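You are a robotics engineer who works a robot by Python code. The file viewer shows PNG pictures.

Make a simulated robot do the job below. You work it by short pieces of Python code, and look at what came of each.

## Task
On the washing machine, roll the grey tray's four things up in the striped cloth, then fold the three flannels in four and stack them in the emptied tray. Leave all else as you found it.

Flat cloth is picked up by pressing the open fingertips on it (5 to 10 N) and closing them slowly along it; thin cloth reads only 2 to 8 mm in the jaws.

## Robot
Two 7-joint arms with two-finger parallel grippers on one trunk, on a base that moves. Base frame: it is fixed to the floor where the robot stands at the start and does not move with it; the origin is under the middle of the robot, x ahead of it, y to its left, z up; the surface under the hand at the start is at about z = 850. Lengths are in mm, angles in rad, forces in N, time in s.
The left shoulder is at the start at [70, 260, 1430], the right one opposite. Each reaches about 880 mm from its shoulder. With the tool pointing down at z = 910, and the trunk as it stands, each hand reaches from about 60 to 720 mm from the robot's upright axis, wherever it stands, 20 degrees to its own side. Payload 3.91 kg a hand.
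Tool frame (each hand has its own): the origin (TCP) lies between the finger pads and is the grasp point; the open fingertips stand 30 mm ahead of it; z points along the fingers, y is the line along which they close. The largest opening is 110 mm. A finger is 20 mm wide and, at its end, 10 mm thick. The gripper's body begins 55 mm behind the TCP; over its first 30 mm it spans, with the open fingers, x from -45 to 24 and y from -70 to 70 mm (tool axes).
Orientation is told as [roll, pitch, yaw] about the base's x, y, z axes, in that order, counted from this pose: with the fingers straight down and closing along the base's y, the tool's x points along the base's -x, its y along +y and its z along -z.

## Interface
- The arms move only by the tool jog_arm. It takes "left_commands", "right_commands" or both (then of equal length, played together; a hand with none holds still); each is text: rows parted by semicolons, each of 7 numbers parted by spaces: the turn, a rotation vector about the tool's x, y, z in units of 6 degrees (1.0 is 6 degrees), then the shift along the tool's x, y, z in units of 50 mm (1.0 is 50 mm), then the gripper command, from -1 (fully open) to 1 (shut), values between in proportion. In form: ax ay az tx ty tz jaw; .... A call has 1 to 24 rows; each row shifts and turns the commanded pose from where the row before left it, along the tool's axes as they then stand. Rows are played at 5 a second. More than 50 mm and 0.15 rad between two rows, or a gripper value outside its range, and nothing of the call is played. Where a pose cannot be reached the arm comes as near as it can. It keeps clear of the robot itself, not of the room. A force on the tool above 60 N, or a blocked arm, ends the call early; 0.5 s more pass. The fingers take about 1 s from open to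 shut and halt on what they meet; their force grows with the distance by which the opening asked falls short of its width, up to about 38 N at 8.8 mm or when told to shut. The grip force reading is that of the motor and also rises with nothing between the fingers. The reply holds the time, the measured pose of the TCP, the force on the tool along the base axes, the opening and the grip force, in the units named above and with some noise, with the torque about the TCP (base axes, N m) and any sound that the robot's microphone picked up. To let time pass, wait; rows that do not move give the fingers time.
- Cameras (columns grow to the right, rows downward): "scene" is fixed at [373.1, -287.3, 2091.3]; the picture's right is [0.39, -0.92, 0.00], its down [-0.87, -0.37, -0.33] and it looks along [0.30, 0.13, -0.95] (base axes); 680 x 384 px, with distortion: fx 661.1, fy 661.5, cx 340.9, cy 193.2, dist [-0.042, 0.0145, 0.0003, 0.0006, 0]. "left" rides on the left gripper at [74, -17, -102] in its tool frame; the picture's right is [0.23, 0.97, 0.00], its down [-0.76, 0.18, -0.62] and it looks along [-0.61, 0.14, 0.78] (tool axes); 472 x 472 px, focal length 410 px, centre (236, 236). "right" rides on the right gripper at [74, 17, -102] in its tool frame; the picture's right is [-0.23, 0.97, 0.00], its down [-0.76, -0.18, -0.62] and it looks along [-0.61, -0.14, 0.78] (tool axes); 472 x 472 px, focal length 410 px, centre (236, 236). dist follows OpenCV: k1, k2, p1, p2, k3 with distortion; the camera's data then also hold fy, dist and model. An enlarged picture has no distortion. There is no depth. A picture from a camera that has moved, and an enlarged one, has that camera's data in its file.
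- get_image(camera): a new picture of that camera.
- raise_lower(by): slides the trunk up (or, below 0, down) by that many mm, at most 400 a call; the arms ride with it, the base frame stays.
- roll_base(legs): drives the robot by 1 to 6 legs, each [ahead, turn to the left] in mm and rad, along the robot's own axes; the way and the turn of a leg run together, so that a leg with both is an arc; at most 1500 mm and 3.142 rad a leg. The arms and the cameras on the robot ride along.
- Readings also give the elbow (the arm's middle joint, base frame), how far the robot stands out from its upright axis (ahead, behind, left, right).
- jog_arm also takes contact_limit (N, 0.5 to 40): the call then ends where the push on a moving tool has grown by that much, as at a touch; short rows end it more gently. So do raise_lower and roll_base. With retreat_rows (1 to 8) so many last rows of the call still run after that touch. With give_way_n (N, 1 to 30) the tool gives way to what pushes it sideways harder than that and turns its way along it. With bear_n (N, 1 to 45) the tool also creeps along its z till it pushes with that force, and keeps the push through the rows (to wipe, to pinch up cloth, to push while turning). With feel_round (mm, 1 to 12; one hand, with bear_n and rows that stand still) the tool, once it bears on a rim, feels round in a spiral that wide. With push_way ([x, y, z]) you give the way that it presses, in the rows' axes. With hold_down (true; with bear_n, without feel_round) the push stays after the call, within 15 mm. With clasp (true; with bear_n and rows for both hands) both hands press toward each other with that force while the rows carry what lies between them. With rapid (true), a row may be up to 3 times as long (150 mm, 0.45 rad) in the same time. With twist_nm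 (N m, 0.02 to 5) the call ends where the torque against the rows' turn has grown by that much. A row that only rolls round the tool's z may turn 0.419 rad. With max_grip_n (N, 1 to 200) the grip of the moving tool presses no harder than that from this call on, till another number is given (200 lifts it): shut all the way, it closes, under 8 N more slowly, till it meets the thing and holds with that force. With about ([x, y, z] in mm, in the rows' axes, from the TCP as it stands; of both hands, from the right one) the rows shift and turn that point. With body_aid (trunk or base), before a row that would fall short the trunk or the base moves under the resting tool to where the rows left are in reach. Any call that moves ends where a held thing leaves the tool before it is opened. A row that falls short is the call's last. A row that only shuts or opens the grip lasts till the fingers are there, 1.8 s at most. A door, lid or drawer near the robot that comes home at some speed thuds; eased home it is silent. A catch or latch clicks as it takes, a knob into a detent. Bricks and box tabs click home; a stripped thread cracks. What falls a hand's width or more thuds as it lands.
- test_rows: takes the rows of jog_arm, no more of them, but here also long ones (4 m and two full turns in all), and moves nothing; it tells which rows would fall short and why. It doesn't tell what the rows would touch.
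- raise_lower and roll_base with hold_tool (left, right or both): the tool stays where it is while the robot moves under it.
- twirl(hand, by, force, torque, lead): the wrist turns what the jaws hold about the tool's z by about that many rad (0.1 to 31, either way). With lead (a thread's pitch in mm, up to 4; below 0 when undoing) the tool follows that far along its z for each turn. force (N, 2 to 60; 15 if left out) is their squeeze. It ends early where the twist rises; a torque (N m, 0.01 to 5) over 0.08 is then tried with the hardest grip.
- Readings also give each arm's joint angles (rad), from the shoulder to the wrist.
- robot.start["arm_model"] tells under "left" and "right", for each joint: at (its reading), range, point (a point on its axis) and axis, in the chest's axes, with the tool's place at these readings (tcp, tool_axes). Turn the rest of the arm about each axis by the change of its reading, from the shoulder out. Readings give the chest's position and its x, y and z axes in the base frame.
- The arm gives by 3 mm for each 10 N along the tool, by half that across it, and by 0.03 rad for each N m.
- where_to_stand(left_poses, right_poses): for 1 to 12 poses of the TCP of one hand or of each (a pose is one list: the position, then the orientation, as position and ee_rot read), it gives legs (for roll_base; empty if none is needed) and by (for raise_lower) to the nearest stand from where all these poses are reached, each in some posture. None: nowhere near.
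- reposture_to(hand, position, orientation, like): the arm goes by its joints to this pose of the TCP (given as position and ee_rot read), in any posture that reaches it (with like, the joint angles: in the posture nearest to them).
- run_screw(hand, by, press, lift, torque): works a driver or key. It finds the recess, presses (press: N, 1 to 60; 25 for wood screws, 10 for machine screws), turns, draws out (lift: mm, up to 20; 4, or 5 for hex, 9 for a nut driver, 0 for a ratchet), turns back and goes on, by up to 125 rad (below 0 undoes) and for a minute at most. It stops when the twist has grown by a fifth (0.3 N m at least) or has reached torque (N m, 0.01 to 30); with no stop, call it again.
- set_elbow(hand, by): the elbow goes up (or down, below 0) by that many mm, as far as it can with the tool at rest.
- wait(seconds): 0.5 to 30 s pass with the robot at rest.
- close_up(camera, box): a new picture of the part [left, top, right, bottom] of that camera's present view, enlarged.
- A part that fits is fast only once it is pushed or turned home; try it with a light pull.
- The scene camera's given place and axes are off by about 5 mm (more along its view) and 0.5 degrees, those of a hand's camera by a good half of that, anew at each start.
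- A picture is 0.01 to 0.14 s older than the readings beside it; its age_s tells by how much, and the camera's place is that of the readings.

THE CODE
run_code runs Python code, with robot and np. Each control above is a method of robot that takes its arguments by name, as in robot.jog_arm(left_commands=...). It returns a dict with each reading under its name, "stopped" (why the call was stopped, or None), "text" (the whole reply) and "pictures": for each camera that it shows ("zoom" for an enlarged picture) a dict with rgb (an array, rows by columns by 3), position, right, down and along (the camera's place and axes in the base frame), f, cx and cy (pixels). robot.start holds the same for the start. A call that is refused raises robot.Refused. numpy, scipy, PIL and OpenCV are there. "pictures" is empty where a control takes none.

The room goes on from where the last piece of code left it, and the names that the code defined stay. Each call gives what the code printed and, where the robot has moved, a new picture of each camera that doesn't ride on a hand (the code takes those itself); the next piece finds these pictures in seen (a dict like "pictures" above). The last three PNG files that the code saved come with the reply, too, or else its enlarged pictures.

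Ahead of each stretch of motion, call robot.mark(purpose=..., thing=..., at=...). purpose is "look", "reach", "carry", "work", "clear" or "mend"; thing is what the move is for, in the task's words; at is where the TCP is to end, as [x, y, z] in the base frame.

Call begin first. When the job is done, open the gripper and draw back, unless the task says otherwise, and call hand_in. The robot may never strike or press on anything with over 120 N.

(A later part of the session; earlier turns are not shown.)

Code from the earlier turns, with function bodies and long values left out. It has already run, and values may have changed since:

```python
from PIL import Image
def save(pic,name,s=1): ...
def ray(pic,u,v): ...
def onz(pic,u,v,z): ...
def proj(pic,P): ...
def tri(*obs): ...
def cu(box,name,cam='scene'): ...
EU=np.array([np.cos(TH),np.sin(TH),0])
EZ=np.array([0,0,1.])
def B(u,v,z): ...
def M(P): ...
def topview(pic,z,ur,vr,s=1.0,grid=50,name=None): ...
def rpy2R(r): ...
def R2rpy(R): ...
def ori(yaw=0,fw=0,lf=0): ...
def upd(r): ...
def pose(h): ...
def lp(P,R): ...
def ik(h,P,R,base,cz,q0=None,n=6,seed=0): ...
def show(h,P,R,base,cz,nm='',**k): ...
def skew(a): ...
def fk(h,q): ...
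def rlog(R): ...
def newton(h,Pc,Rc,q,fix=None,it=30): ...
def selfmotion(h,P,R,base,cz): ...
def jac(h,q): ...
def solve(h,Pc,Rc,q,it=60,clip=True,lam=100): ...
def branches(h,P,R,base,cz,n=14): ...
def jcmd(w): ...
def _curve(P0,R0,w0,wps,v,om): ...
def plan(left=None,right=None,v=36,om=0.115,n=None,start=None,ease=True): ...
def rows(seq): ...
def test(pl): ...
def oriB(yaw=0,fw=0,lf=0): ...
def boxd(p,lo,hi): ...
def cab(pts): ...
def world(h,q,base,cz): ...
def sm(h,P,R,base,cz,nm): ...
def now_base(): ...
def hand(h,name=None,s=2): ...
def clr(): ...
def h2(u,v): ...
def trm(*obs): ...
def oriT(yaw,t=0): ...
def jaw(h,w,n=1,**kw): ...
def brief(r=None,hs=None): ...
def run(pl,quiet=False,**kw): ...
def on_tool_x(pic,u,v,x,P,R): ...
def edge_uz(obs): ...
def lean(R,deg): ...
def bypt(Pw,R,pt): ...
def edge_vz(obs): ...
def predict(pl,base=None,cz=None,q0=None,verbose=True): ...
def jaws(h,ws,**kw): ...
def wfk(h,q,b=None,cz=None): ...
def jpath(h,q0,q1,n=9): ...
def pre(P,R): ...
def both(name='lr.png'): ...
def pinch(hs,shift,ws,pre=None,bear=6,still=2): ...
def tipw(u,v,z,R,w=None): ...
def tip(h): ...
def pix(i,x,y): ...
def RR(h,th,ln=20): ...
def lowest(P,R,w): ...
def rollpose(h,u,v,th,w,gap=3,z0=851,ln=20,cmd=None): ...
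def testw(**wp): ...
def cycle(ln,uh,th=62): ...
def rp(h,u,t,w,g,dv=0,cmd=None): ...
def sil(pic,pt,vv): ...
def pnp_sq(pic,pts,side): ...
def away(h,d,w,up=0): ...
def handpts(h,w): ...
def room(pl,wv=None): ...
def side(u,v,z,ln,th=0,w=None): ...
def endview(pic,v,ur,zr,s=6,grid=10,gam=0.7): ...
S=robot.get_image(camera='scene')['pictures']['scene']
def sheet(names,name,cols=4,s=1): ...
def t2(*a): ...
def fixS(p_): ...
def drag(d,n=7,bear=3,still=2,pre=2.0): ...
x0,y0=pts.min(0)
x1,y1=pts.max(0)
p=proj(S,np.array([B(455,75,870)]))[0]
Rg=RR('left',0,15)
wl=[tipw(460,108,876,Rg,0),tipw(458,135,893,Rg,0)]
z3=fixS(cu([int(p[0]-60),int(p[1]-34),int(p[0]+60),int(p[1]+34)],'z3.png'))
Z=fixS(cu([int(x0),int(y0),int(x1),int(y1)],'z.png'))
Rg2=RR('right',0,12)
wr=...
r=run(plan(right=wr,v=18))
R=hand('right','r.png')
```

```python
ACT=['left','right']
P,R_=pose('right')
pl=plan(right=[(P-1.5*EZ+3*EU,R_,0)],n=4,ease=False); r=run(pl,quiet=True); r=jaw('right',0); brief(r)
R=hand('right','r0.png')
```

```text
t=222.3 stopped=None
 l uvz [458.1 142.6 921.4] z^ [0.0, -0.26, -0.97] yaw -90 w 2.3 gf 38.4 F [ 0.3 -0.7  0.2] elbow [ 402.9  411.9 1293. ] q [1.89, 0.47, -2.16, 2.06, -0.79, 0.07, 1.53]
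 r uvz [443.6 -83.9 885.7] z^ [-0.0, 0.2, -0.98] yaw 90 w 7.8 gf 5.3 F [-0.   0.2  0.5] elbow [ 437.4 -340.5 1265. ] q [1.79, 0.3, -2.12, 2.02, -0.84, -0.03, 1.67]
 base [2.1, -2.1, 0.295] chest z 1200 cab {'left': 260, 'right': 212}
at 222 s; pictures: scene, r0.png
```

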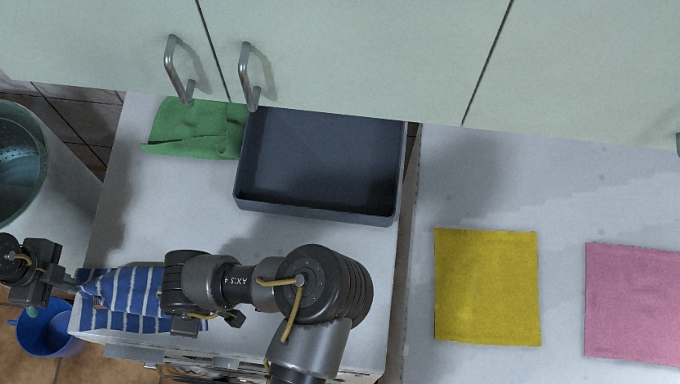

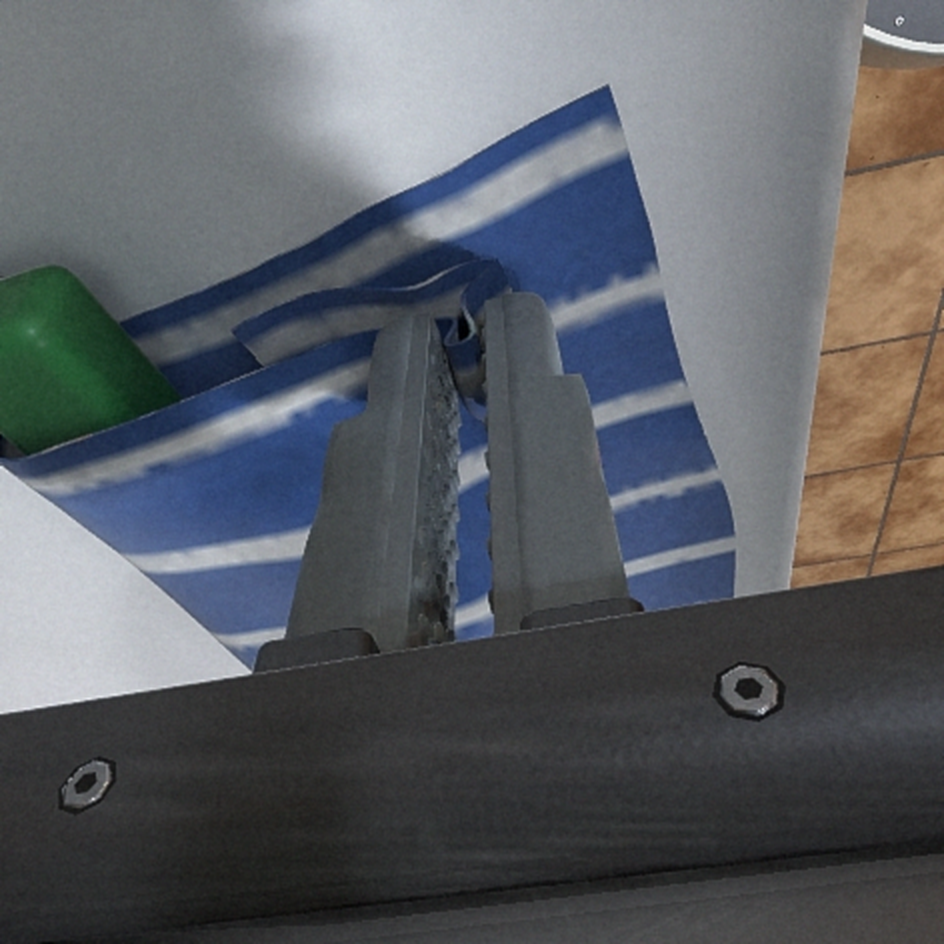

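```python
r=jaw('right',0,max_grip_n=200); brief(r)
wr=[tipw(452,-84,885,Rg2,0),tipw(480,-92,925,Rg2,0),tipw(520,-95,950,RR('right',0,15),0)]
wl=[tipw(463,128,897,Rg,0),tipw(485,118,912,Rg,0),tipw(515,116,925,Rg,0)]
robot.mark(purpose='mend',thing='striped cloth',at=wr[-1][0].tolist())
r=run(plan(left=wl,right=wr,v=16))
L,R=both('lr.png')
Z=fixS(cu([int(x0),int(y0),int(x1),int(y1)],'z.png')); save(Z,'z.png',2)
```

```text
t=222.6 stopped=None
 l uvz [458.1 142.6 921.4] z^ [0.0, -0.26, -0.97] yaw -90 w 2.3 gf 37.7 F [ 0.2 -0.6  0.2] elbow [ 402.9  411.9 1293. ] q [1.89, 0.47, -2.16, 2.06, -0.79, 0.07, 1.53]
 r uvz [443.6 -83.9 885.8] z^ [-0.0, 0.2, -0.98] yaw 90 w 7.8 gf 5.1 F [-0.1  0.1  0.3] elbow [ 437.4 -340.5 1265. ] q [1.79, 0.3, -2.12, 2.02, -0.84, -0.03, 1.67]
 base [2.1, -2.1, 0.295] chest z 1200 cab {'left': 260, 'right': 212}
t=225.0 stopped=None
 l uvz [515.5 123.1 954.2] z^ [-0.0, -0.26, -0.97] yaw -90 w 2.3 gf 38.7 F [ 0.1 -0.5  0.2] elbow [ 408.7  385.3 1308. ] q [1.93, 0.39, -2.12, 1.84, -0.83, 0.25, 1.45]
 r uvz [ 520.6 -104.2  979. ] z^ [0.01, 0.26, -0.97] yaw 90 w 7.8 gf 5.3 F [-0.2  0.6 -0.1] elbow [ 413.6 -372.2 1320. ] q [1.96, 0.38, -2.07, 1.84, -0.87, 0.28, 1.5]
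 base [2.0, -2.1, 0.295] chest z 1198 cab {'left': 201, 'right': 162}
at 226 s; pictures: scene, lr.png, z.png
```

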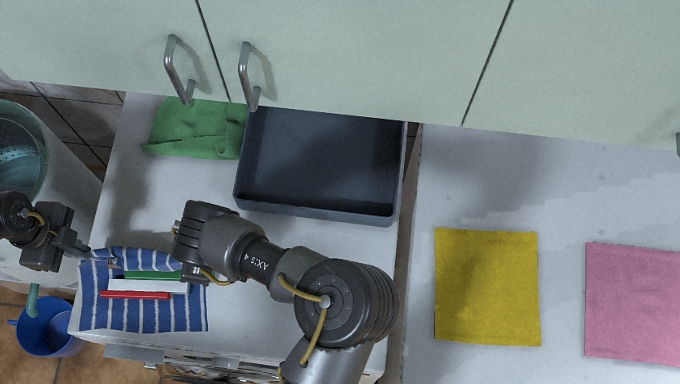

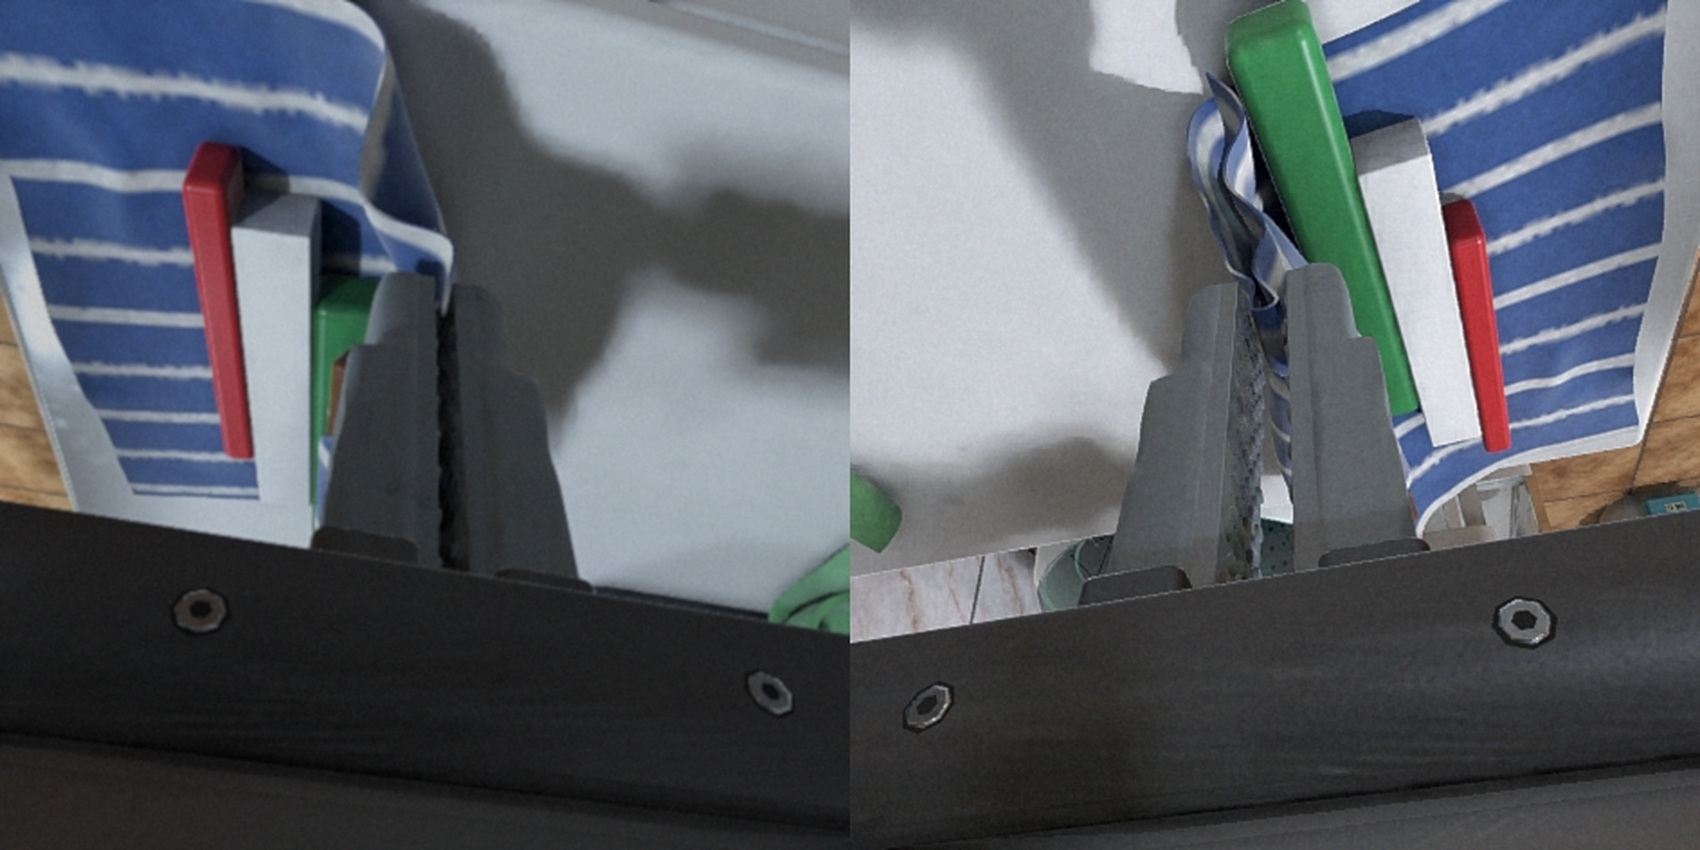

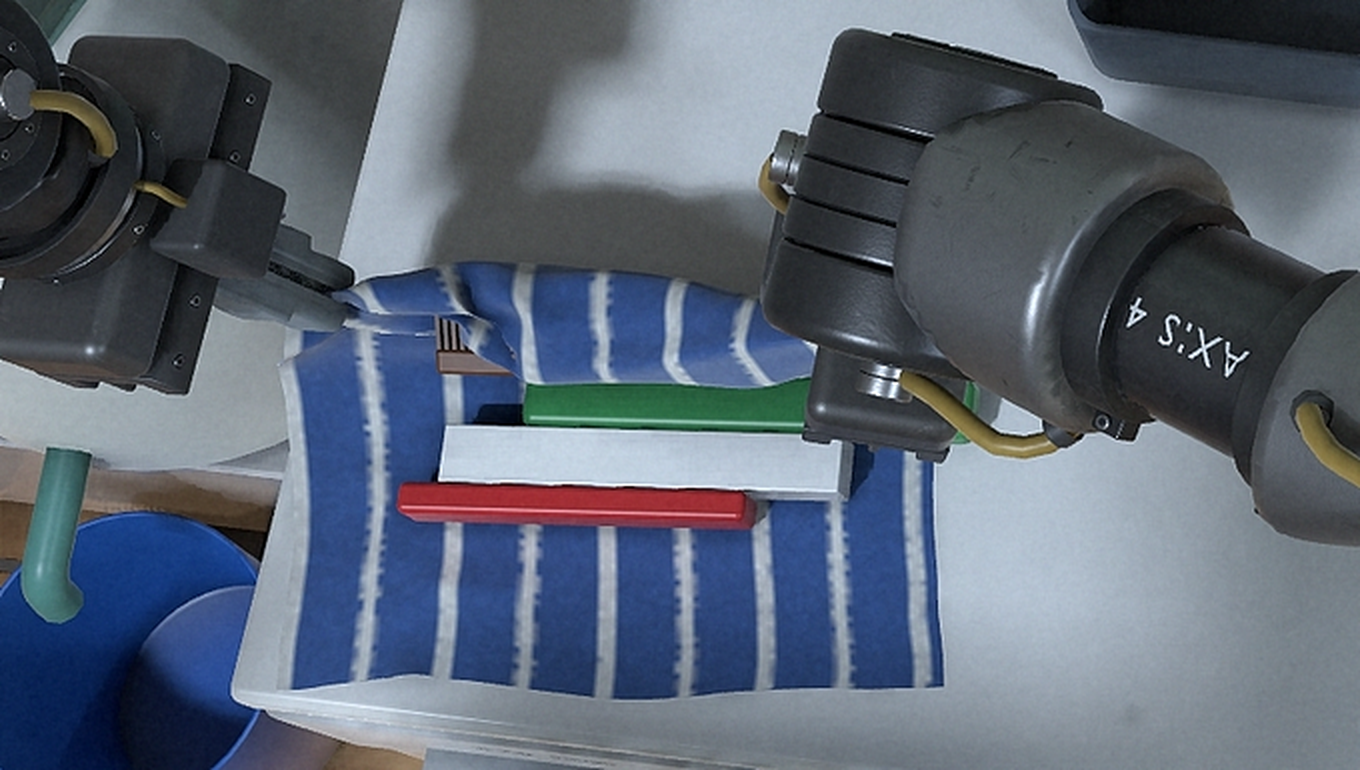

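```python
wr=[tipw(580,-98,940,RR('right',5,12),0),tipw(635,-104,902,RR('right',12,10),0),tipw(668,-107,866,RR('right',15,8),0)]
wl=[tipw(552,113,915,RR('left',4,15),0),tipw(586,110,892,RR('left',8,15),0),tipw(608,108,866,RR('left',10,15),0)]
pl=plan(left=wl,right=wr,v=18); room(pl); predict(pl); test(pl)
```

```text
room left {('finger', 'machine'): (np.float64(12.6), 11.0)}
room right {('finger', 'tn'): (np.float64(9.4), 11.0), ('finger', 'tl'): (np.float64(9.4), 11.0), ('finger', 'machine'): (np.float64(12.7), 11.0)}
pred left min cab 192 at 5 max err 0.2 [1.79, 0.3, -2.19, 1.56, -0.72, 0.13, 1.27] [ 431.   350.8 1259.2]
pred right min cab 145 at 5 max err 0.3 [1.78, 0.18, -2.23, 1.35, -0.77, 0.13, 1.24] [ 447.1 -301.9 1256.9]
TEST (11 rows): every row is in reach
at 226 s; pictures: scene
```

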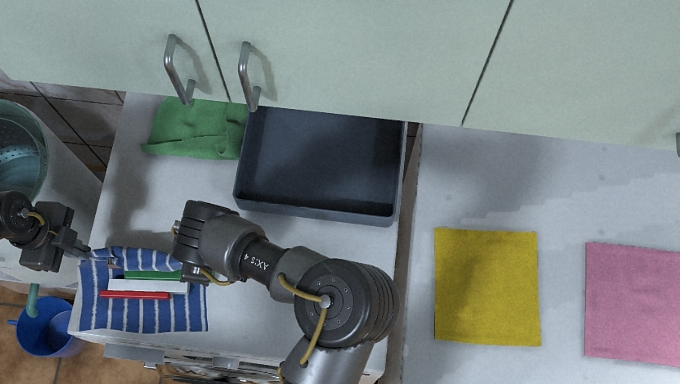

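```python
wr=[tipw(580,-98,940,RR('right',5,11),0),tipw(635,-102,902,RR('right',12,7),0),tipw(668,-104,866,RR('right',15,5),0)]
robot.mark(purpose='mend',thing='striped cloth',at=wr[-1][0].tolist())
pl=plan(left=wl,right=wr,v=18); r=run(pl)
L,R=both('lr.png')
pts=proj(S,np.array([B(370,160,851),B(760,160,851),B(370,-160,851),B(760,-160,851)]))
x0,y0=pts.min(0);x1,y1=pts.max(0); print(x0,y0,x1,y1)
def sc(name='z.png',s=2,box=None):
    z=fixS(cu(box or [int(x0),int(y0),int(x1),int(y1)],name)); save(z,name,s); return z
Z=sc()
```

```text
t=228.4 stopped=None
 l uvz [602.5 116.5 894.3] z^ [0.17, -0.25, -0.95] yaw -90 w 2.3 gf 37.7 F [ 0.5 -1.4  0.6] elbow [ 431.   350.7 1259. ] q [1.78, 0.3, -2.18, 1.55, -0.72, 0.13, 1.27]
 r uvz [ 659.7 -106.2  894.8] z^ [0.25, 0.09, -0.96] yaw 90 w 7.8 gf 5.5 F [-0.8  1.2  0.1] elbow [ 447.3 -288.3 1252. ] q [1.76, 0.15, -2.2, 1.31, -0.85, 0.12, 1.23]
 base [2.0, -2.1, 0.295] chest z 1199 cab {'left': 208, 'right': 172}
59.760253999215365 139.90475106944928 261.30513240516643 352.55266689158145
at 228 s; pictures: scene, lr.png, z.png
```

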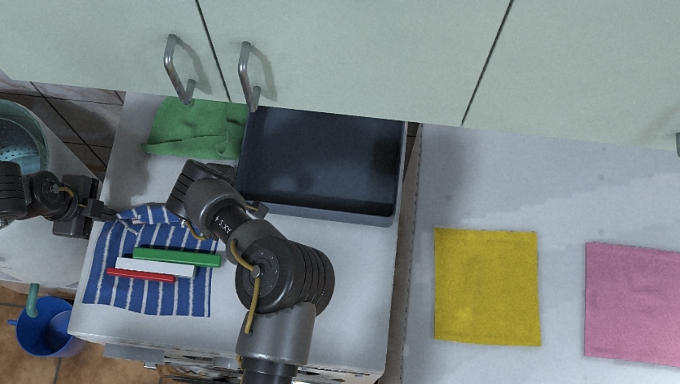

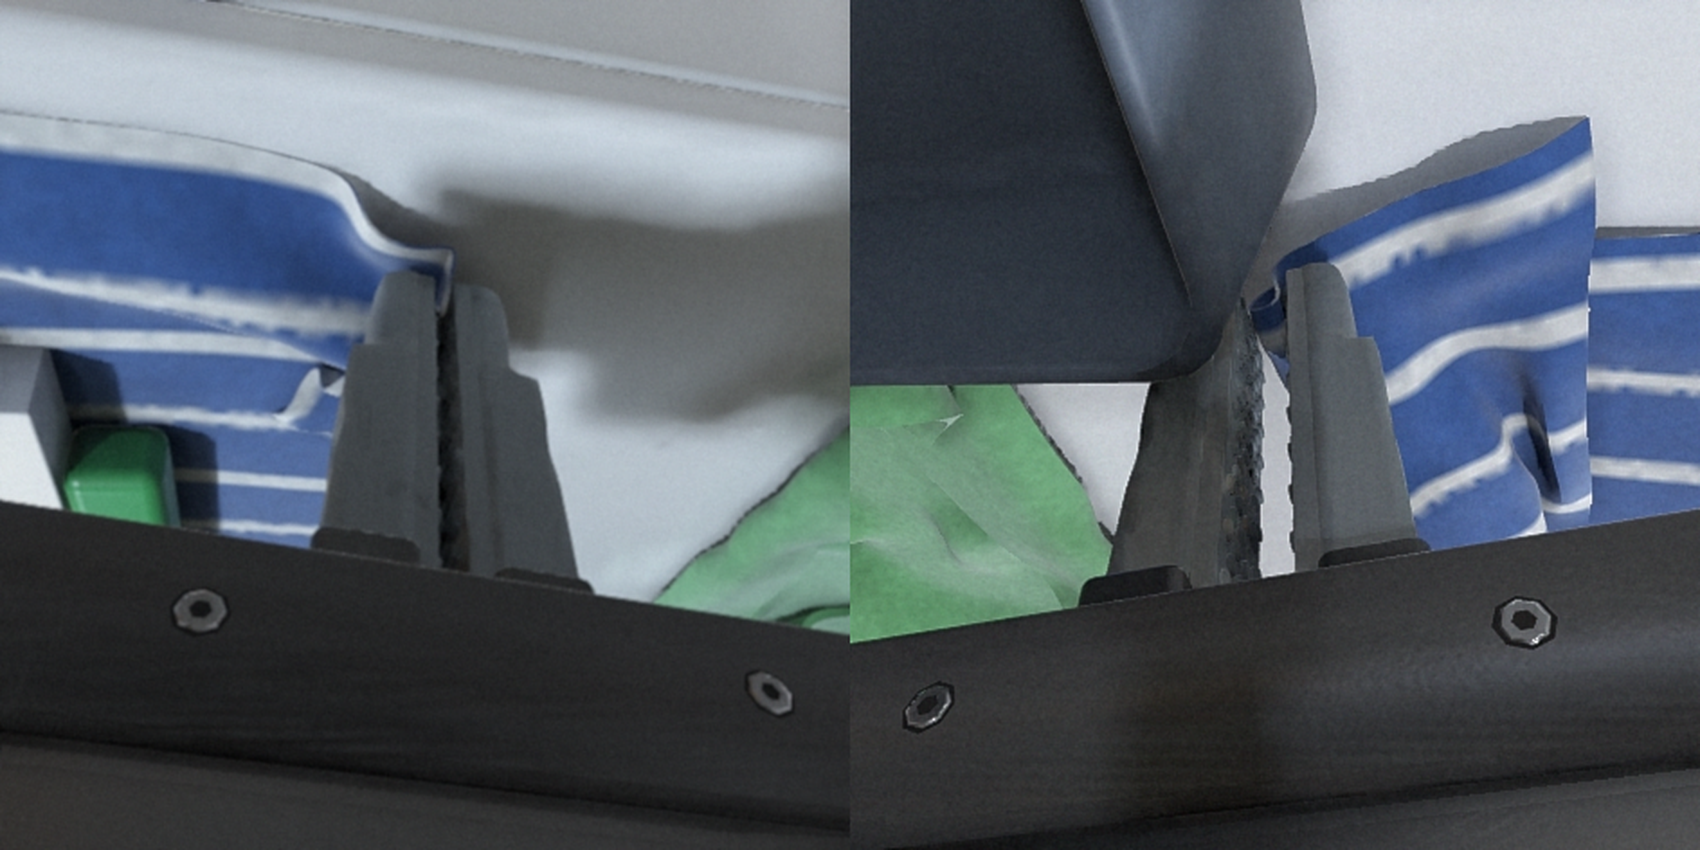

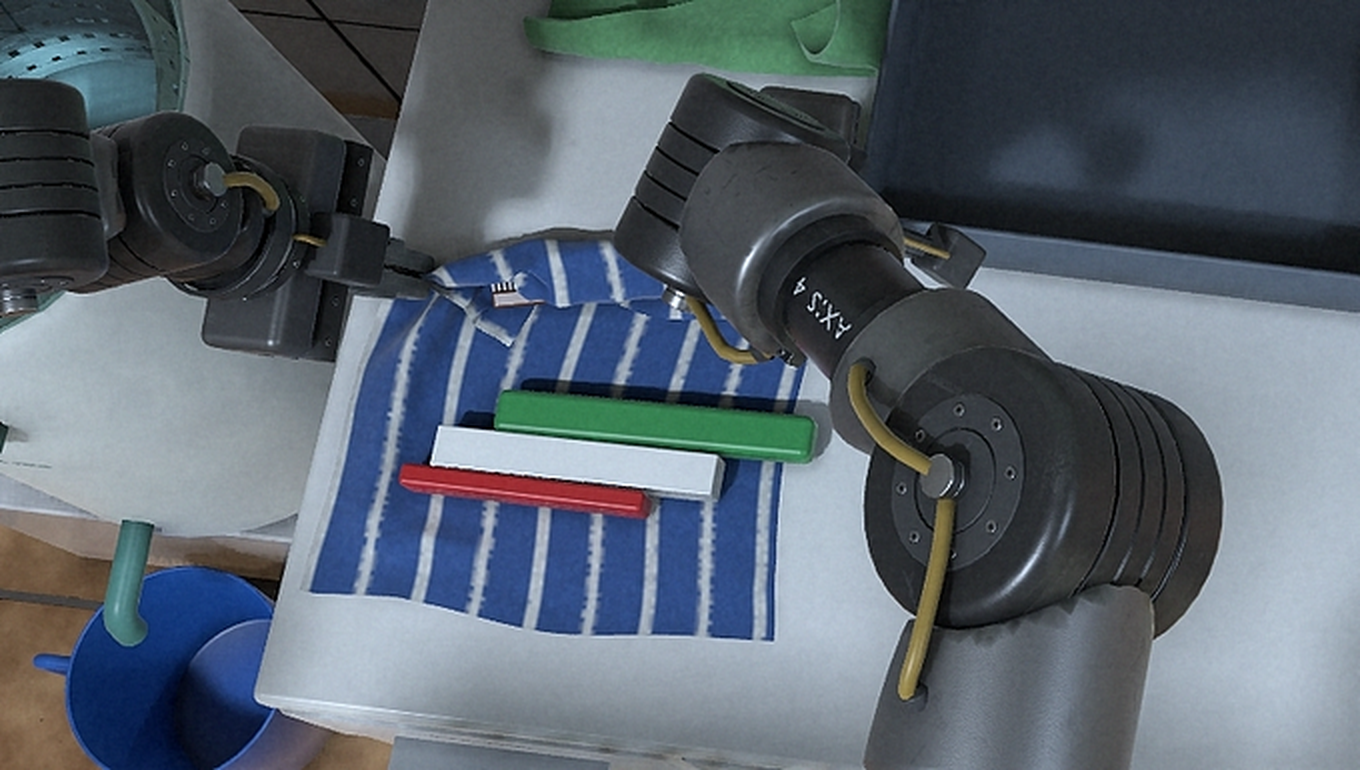

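```python
topview(R,854,(570,700),(-170,-30),6,10,'tv.png')
p=proj(S,np.array([B(615,30,860)]))[0]
z3=fixS(cu([int(p[0]-57),int(p[1]-32),int(p[0]+57),int(p[1]+32)],'z3.png')); topview(z3,858,(540,700),(-90,150),5,20,'tv2.png')
z2=cu([330,50,472,300],'z2.png','right'); save(z2,'z2.png',2)
```

```text
at 228 s; pictures: z3.png, tv2.png, z2.png
```

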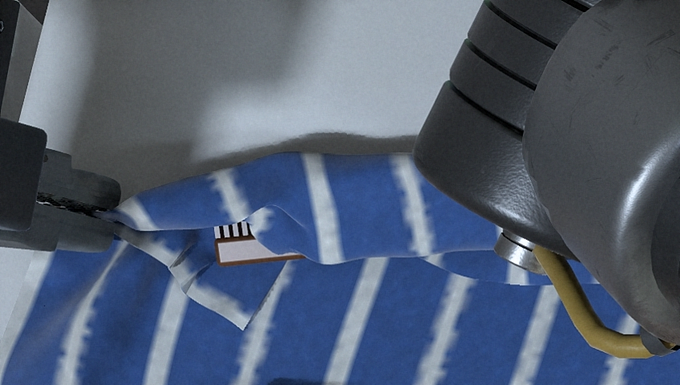

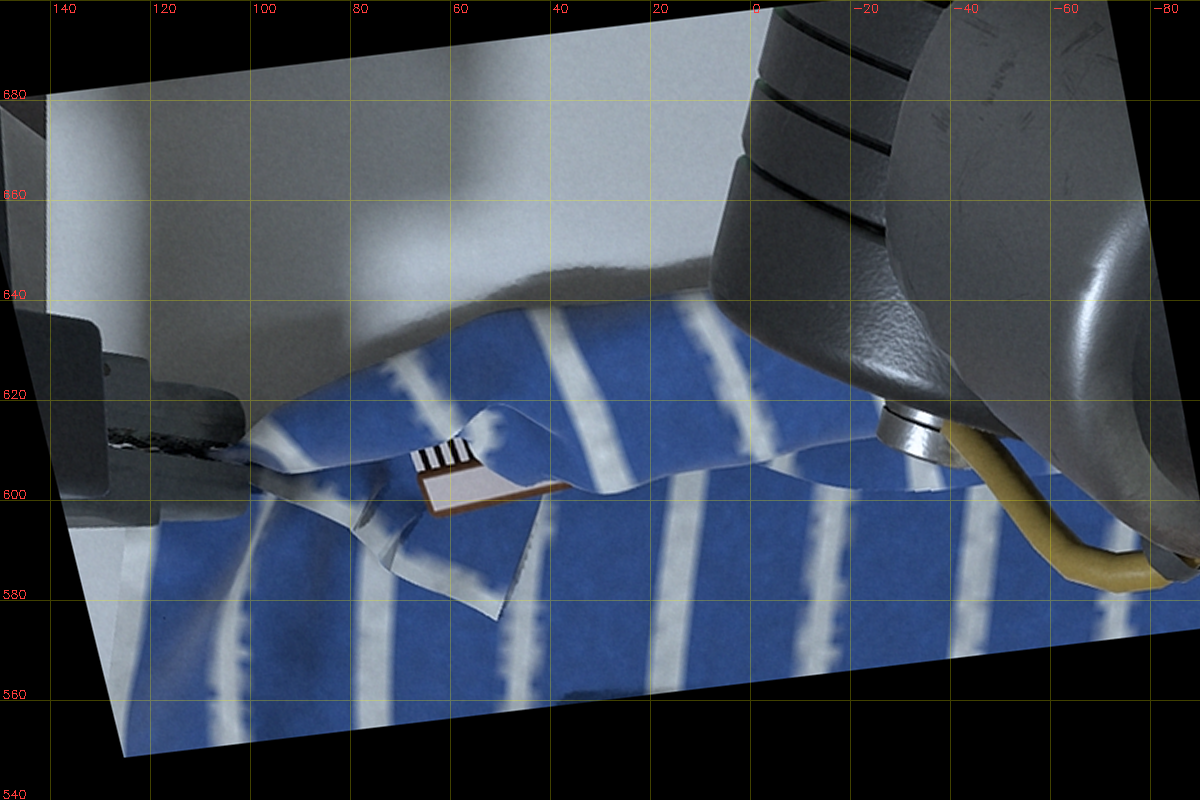

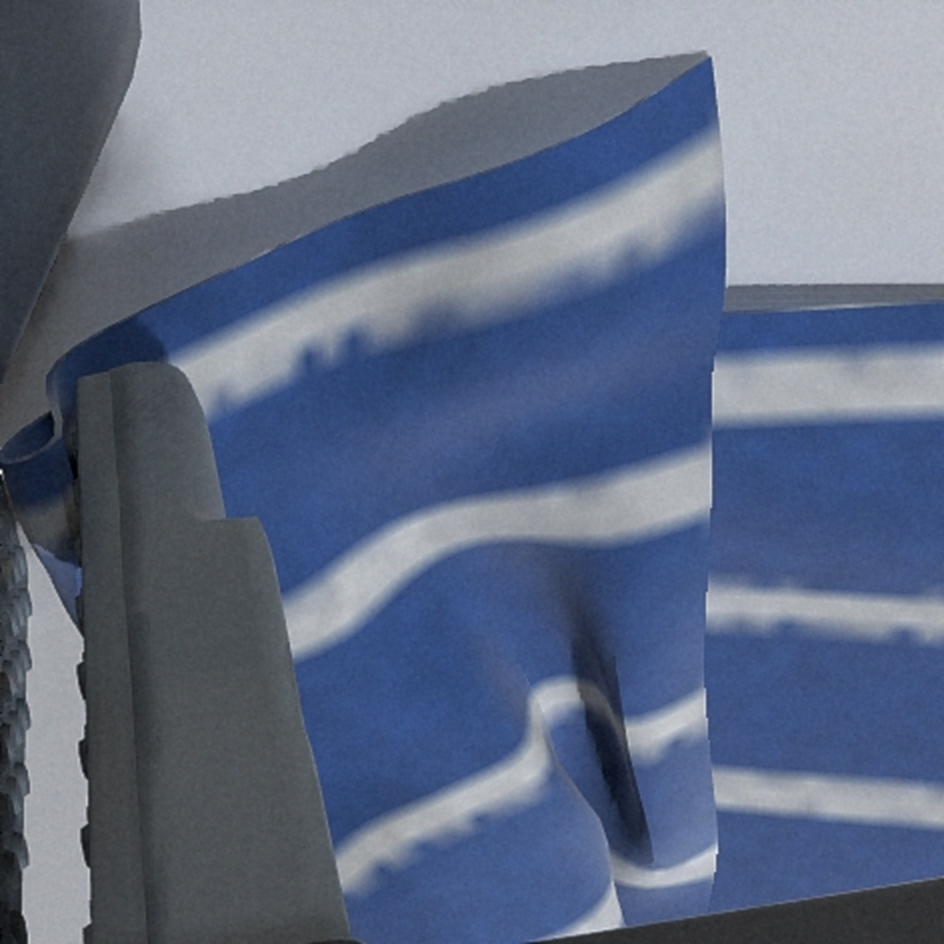

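```python
for n,x,y,z_ in (('corner',710,55,851),('edge mid',720,285,853),('edge',712,600,853),('edge',715,870,853),('main edge',730,305,851),('main edge',940,298,851),('hem side',350,215,858),('hem side',60,365,860)):
    print(n,M(onz(z2,*h2(x,y),z_)))
print('tray', [M(onz(R,*pix(1,x,y),z_)) for x,y,z_ in ((1316,100,851),(1310,140,851),(1280,200,851),(1200,370,924.5),(1160,383,924.5),(1220,340,924.5),(900,385,924.5))])
Image.fromarray(topview(R,852,(570,700),(-170,-30),6,10)).save('tv.png')
```

```text
corner [ 609.4 -129.7  851. ]
edge mid [ 607.5 -109.8  853. ]
edge [606.1 -72.6 853. ]
edge [603.2 -28.2 853. ]
main edge [ 606.4 -106.4  851. ]
main edge [ 589.6 -105.7  851. ]
hem side [ 638.1 -122.5  858. ]
hem side [ 666.9 -110.7  860. ]
tray [array([ 655.3, -138.7,  851. ]), array([ 657.9, -131.5,  851. ]), array([ 666.6, -120. ,  851. ]), array([ 654.3, -138.6,  924.5]), array([ 660.1, -136.7,  924.5]), array([ 650.5, -142.9,  924.5]), array([ 699.3, -137. ,  924.5])]
at 228 s; pictures: tv.png
```

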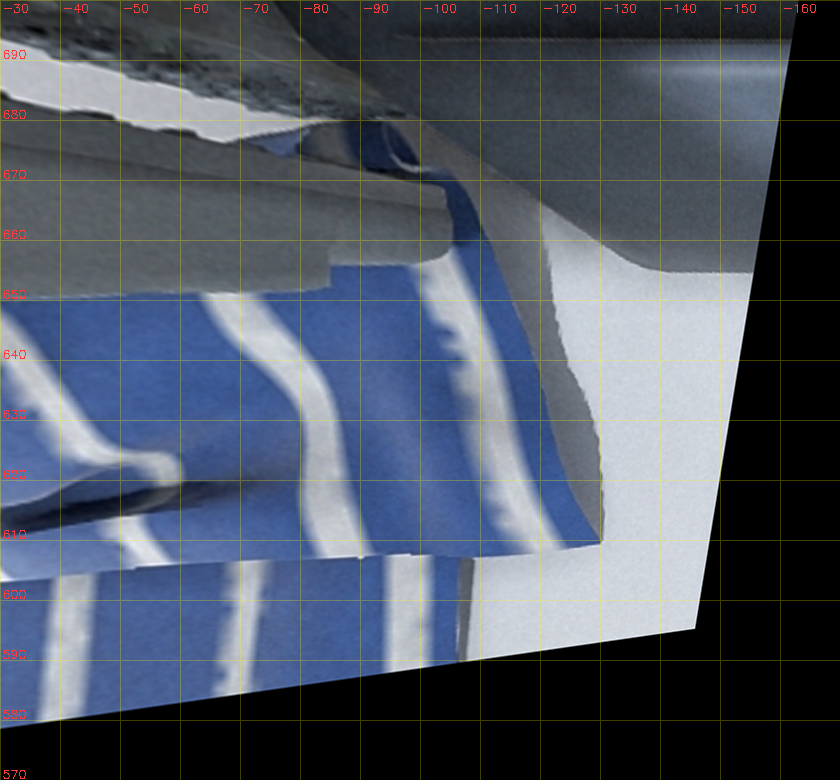

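```python
ACT=['right']
Rp=RR('right',0,-3)
wr=[tipw(667,-104,870,RR('right',14,5),20),tipw(655,-107,893,RR('right',9,2),24),tipw(631,-118,885,RR('right',2,-3),23),tipw(628,-119.5,860,Rp,23)]
pl=plan(right=wr,v=15); room(pl); 
robot.mark(purpose='mend',thing='striped cloth',at=wr[-1][0].tolist())
r=run(pl,max_grip_n=200)
R=hand('right','r.png'); topview(R,853,(570,700),(-170,-30),6,10,'tv.png')
```

```text
room right {('finger', 'machine'): (np.float64(10.1), 7.0), ('finger', 'tn'): (np.float64(7.2), 7.0), ('finger', 'tl'): (np.float64(7.1), 7.0)}
t=230.2 stopped=None
 r uvz [ 628.2 -117.5  889.9] z^ [0.0, -0.05, -1.0] yaw 90 w 23.4 gf 0.2 F [-0.   0.3  0.3] elbow [ 448.8 -243.9 1243. ] q [1.74, 0.04, -2.21, 1.12, -1.1, 0.4, 1.13]
 base [2.1, -2.1, 0.295] chest z 1198 cab {'left': 208, 'right': 166}
at 230 s; pictures: scene, r.png, tv.png
```

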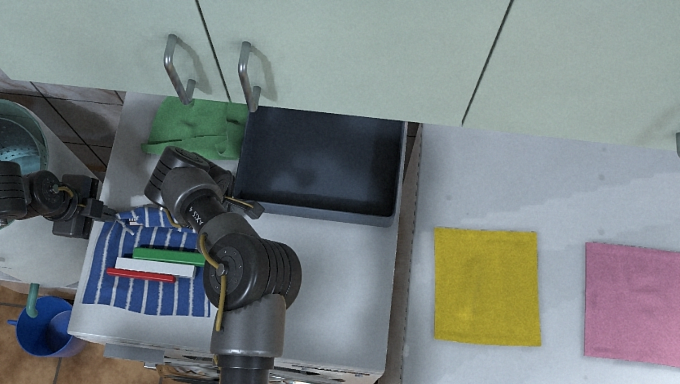

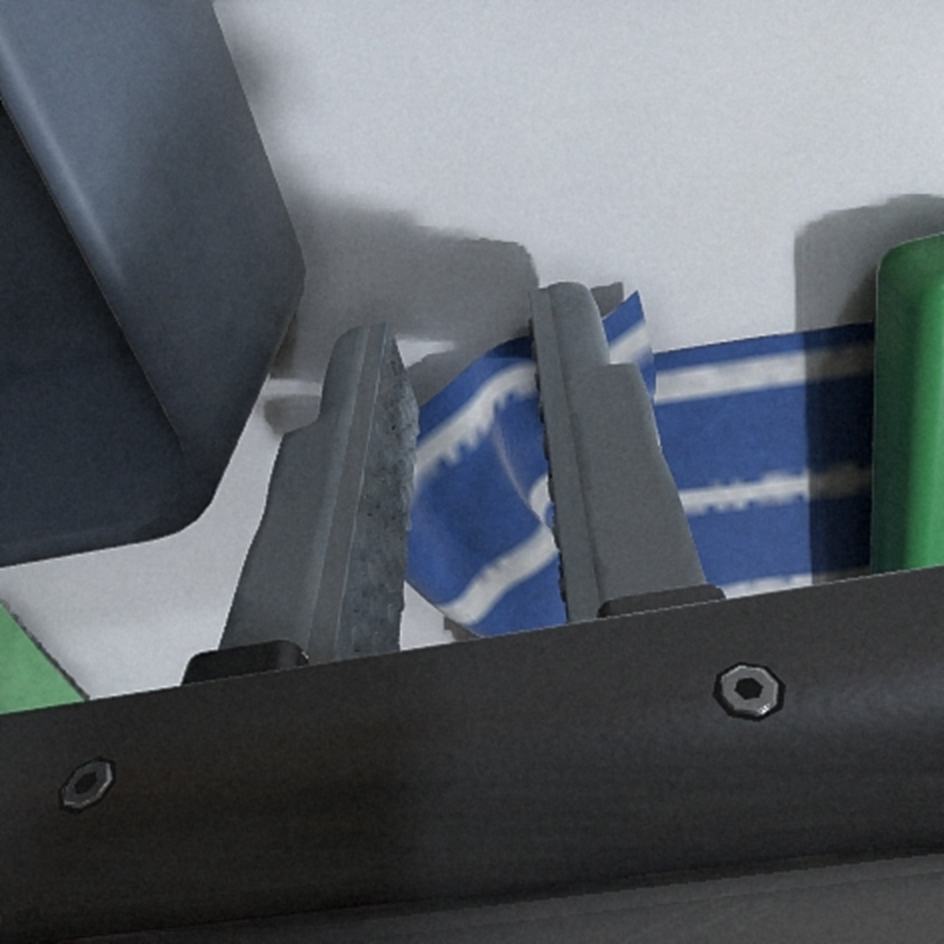

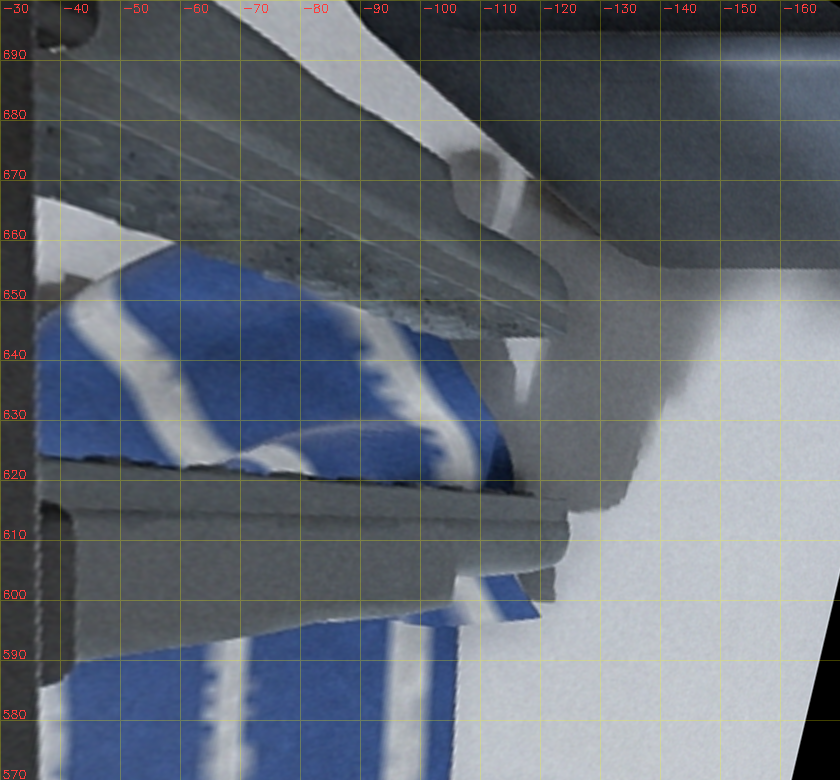

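```python
wr=[tipw(623,-118,864,Rp,23),tipw(615,-116.5,862,Rp,23),tipw(614,-116.5,855,Rp,23)]
r=run(plan(right=wr,v=8),quiet=True)
r=pinch(['right'],{'right':0*EU},[19,15,11,7,0],pre={'right':-2.5*EZ},bear=5)
R=hand('right','r.png')
```

```text
>> left_mean force: [0.33, -0.41, 0.22] | right_mean force: [-0.09, -0.13, 5.17]
t=234.7 stopped=None
 r uvz [ 614.2 -114.7  882.2] z^ [-0.0, -0.06, -1.0] yaw 90 w 2.0 gf 33.3 F [-0.5 -0.1  5.1] elbow [ 449.  -250.2 1240. ] q [1.73, 0.05, -2.19, 1.18, -1.11, 0.35, 1.17]
 base [2.0, -2.1, 0.295] chest z 1198 cab {'left': 208, 'right': 175}
at 235 s; pictures: scene, r.png
```

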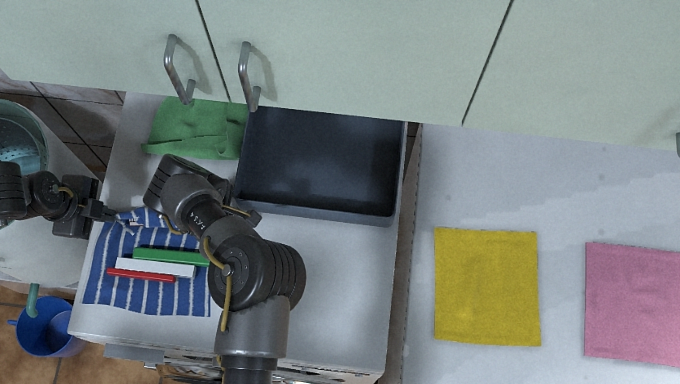

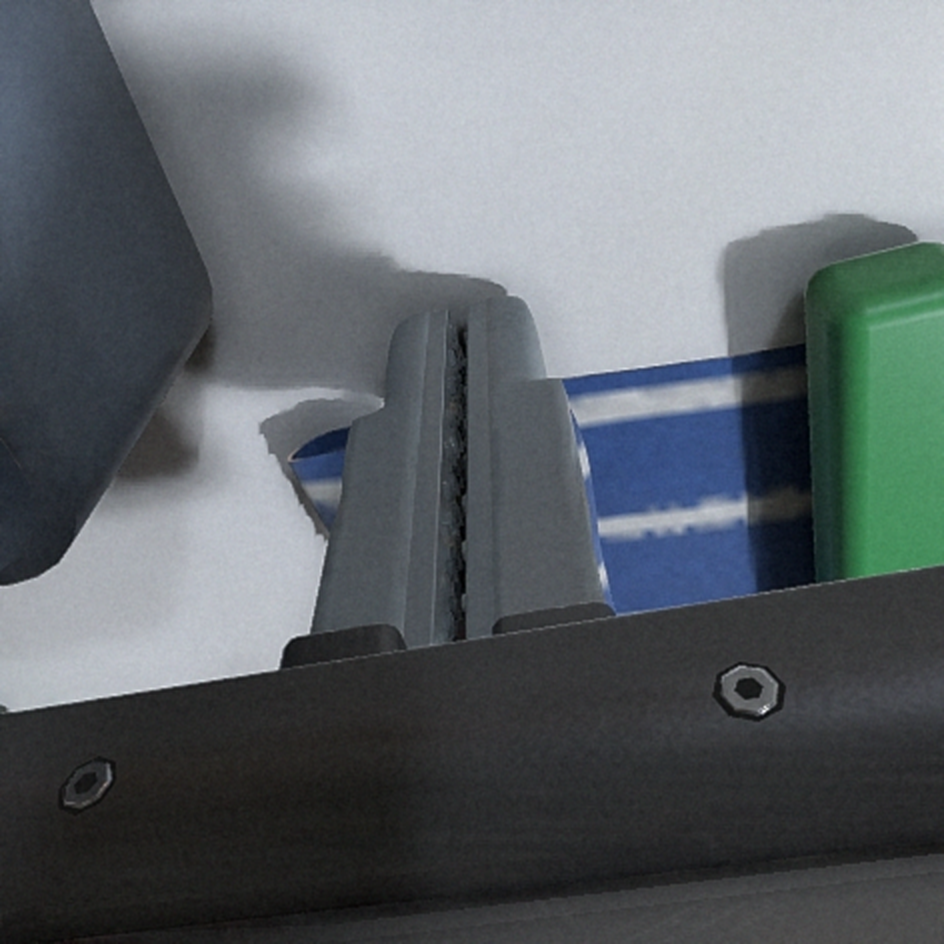

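```python
wr=[tipw(618,-113,872,RR('right',2,-2),0),tipw(645,-106,905,RR('right',8,0),0)]
robot.mark(purpose='mend',thing='striped cloth',at=tipw(728,-104,864,RR('right',20,2),0)[0].tolist())
r=run(plan(right=wr,v=16))
R=hand('right','r.png'); Z=sc()
```

```text
t=236.3 stopped=None
 r uvz [ 640.5 -106.2  931.9] z^ [0.13, 0.0, -0.99] yaw 90 w 2.0 gf 33.4 F [-0.3  0.3 -0.3] elbow [ 444.7 -268.7 1271. ] q [1.81, 0.1, -2.12, 1.25, -1.08, 0.26, 1.19]
 base [2.1, -2.1, 0.295] chest z 1198 cab {'left': 208, 'right': 138}
at 236 s; pictures: scene, r.png, z.png
```

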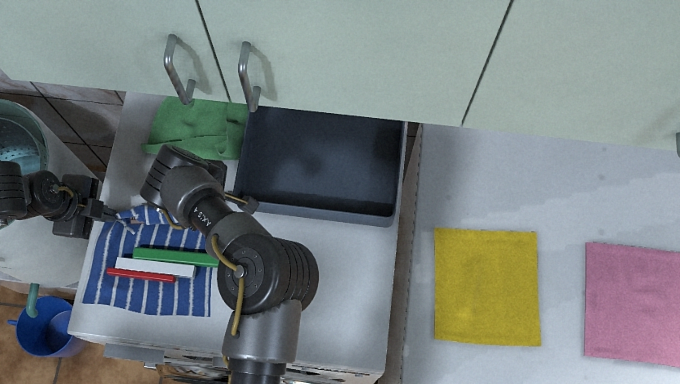

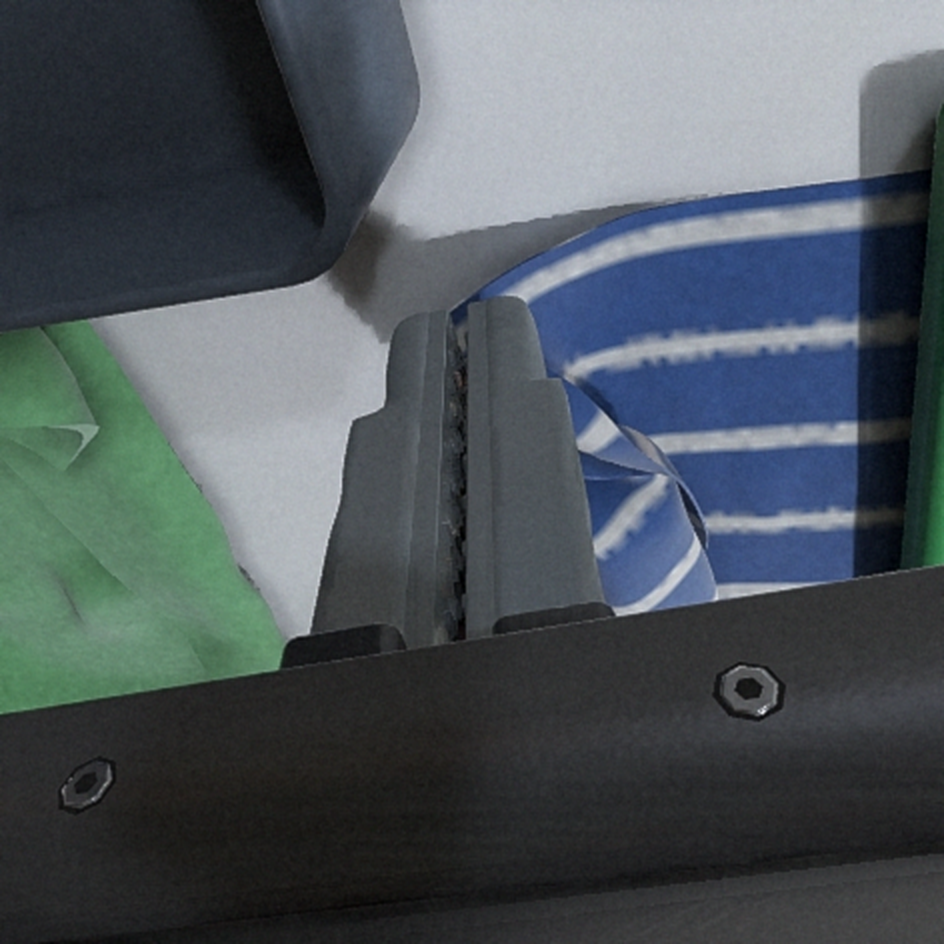

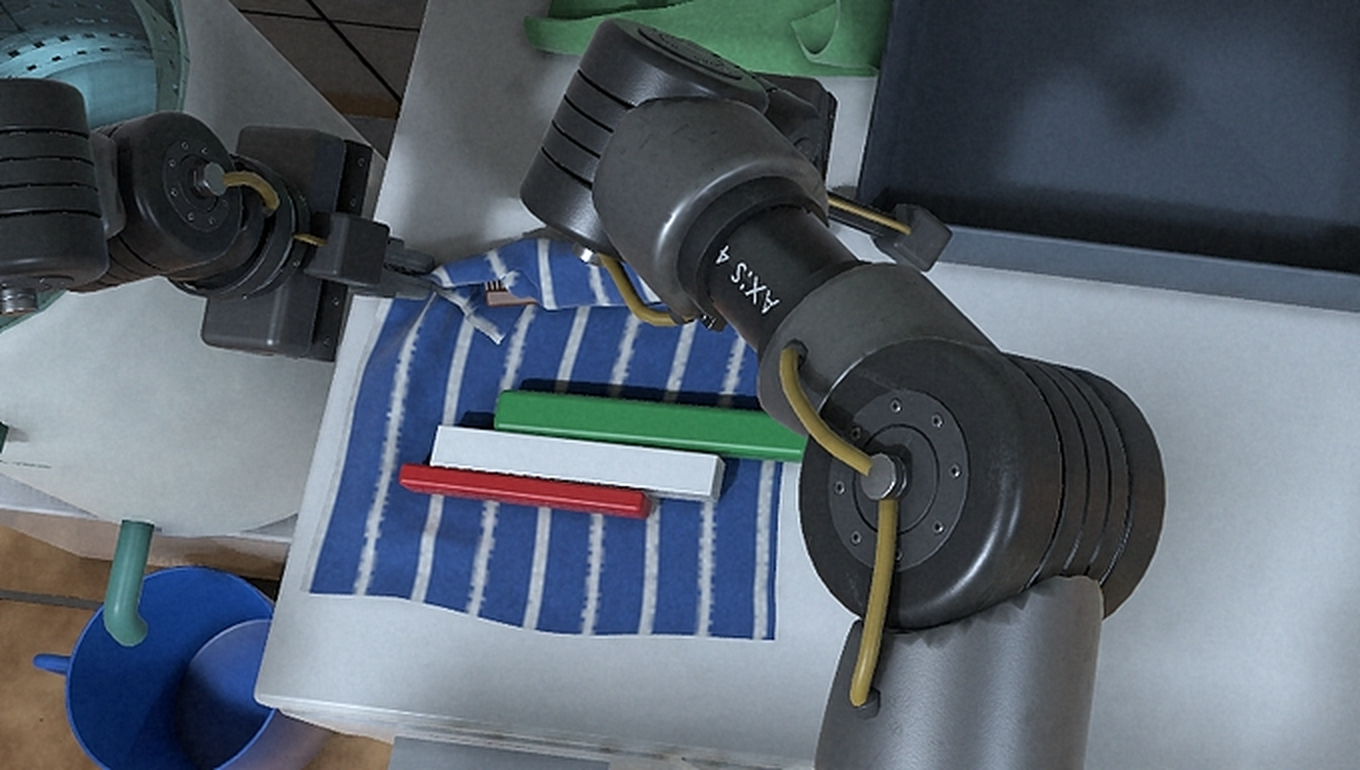

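```python
wr=[tipw(690,-103,905,RR('right',16,2),0),tipw(722,-100,880,RR('right',22,3),0),tipw(732,-99,862,RR('right',24,3),0)]
pl=plan(right=wr,v=18); room(pl); predict(pl)
r=run(pl)
L,R=both('lr.png'); Z=sc()
```

```text
room right {('body', 'tn'): (np.float64(7.3), 7.0), ('body', 'tl'): (np.float64(7.3), 7.0), ('finger', 'machine'): (np.float64(7.8), 8.0)}
pred right min cab 137 at 2 max err 0.2 [1.69, 0.08, -2.18, 1.09, -0.84, 0.02, 1.12] [ 453.1 -261.8 1224.2]
t=238.5 stopped=None
 r uvz [719.3 -99.8 889.8] z^ [0.41, 0.06, -0.91] yaw 90 w 2.0 gf 33.9 F [-2.   2.2  0.8] elbow [ 451.  -261.2 1225. ] q [1.69, 0.08, -2.18, 1.09, -0.83, 0.02, 1.11]
 base [2.0, -2.1, 0.295] chest z 1198 cab {'left': 208, 'right': 179}
at 239 s; pictures: scene, lr.png, z.png
```

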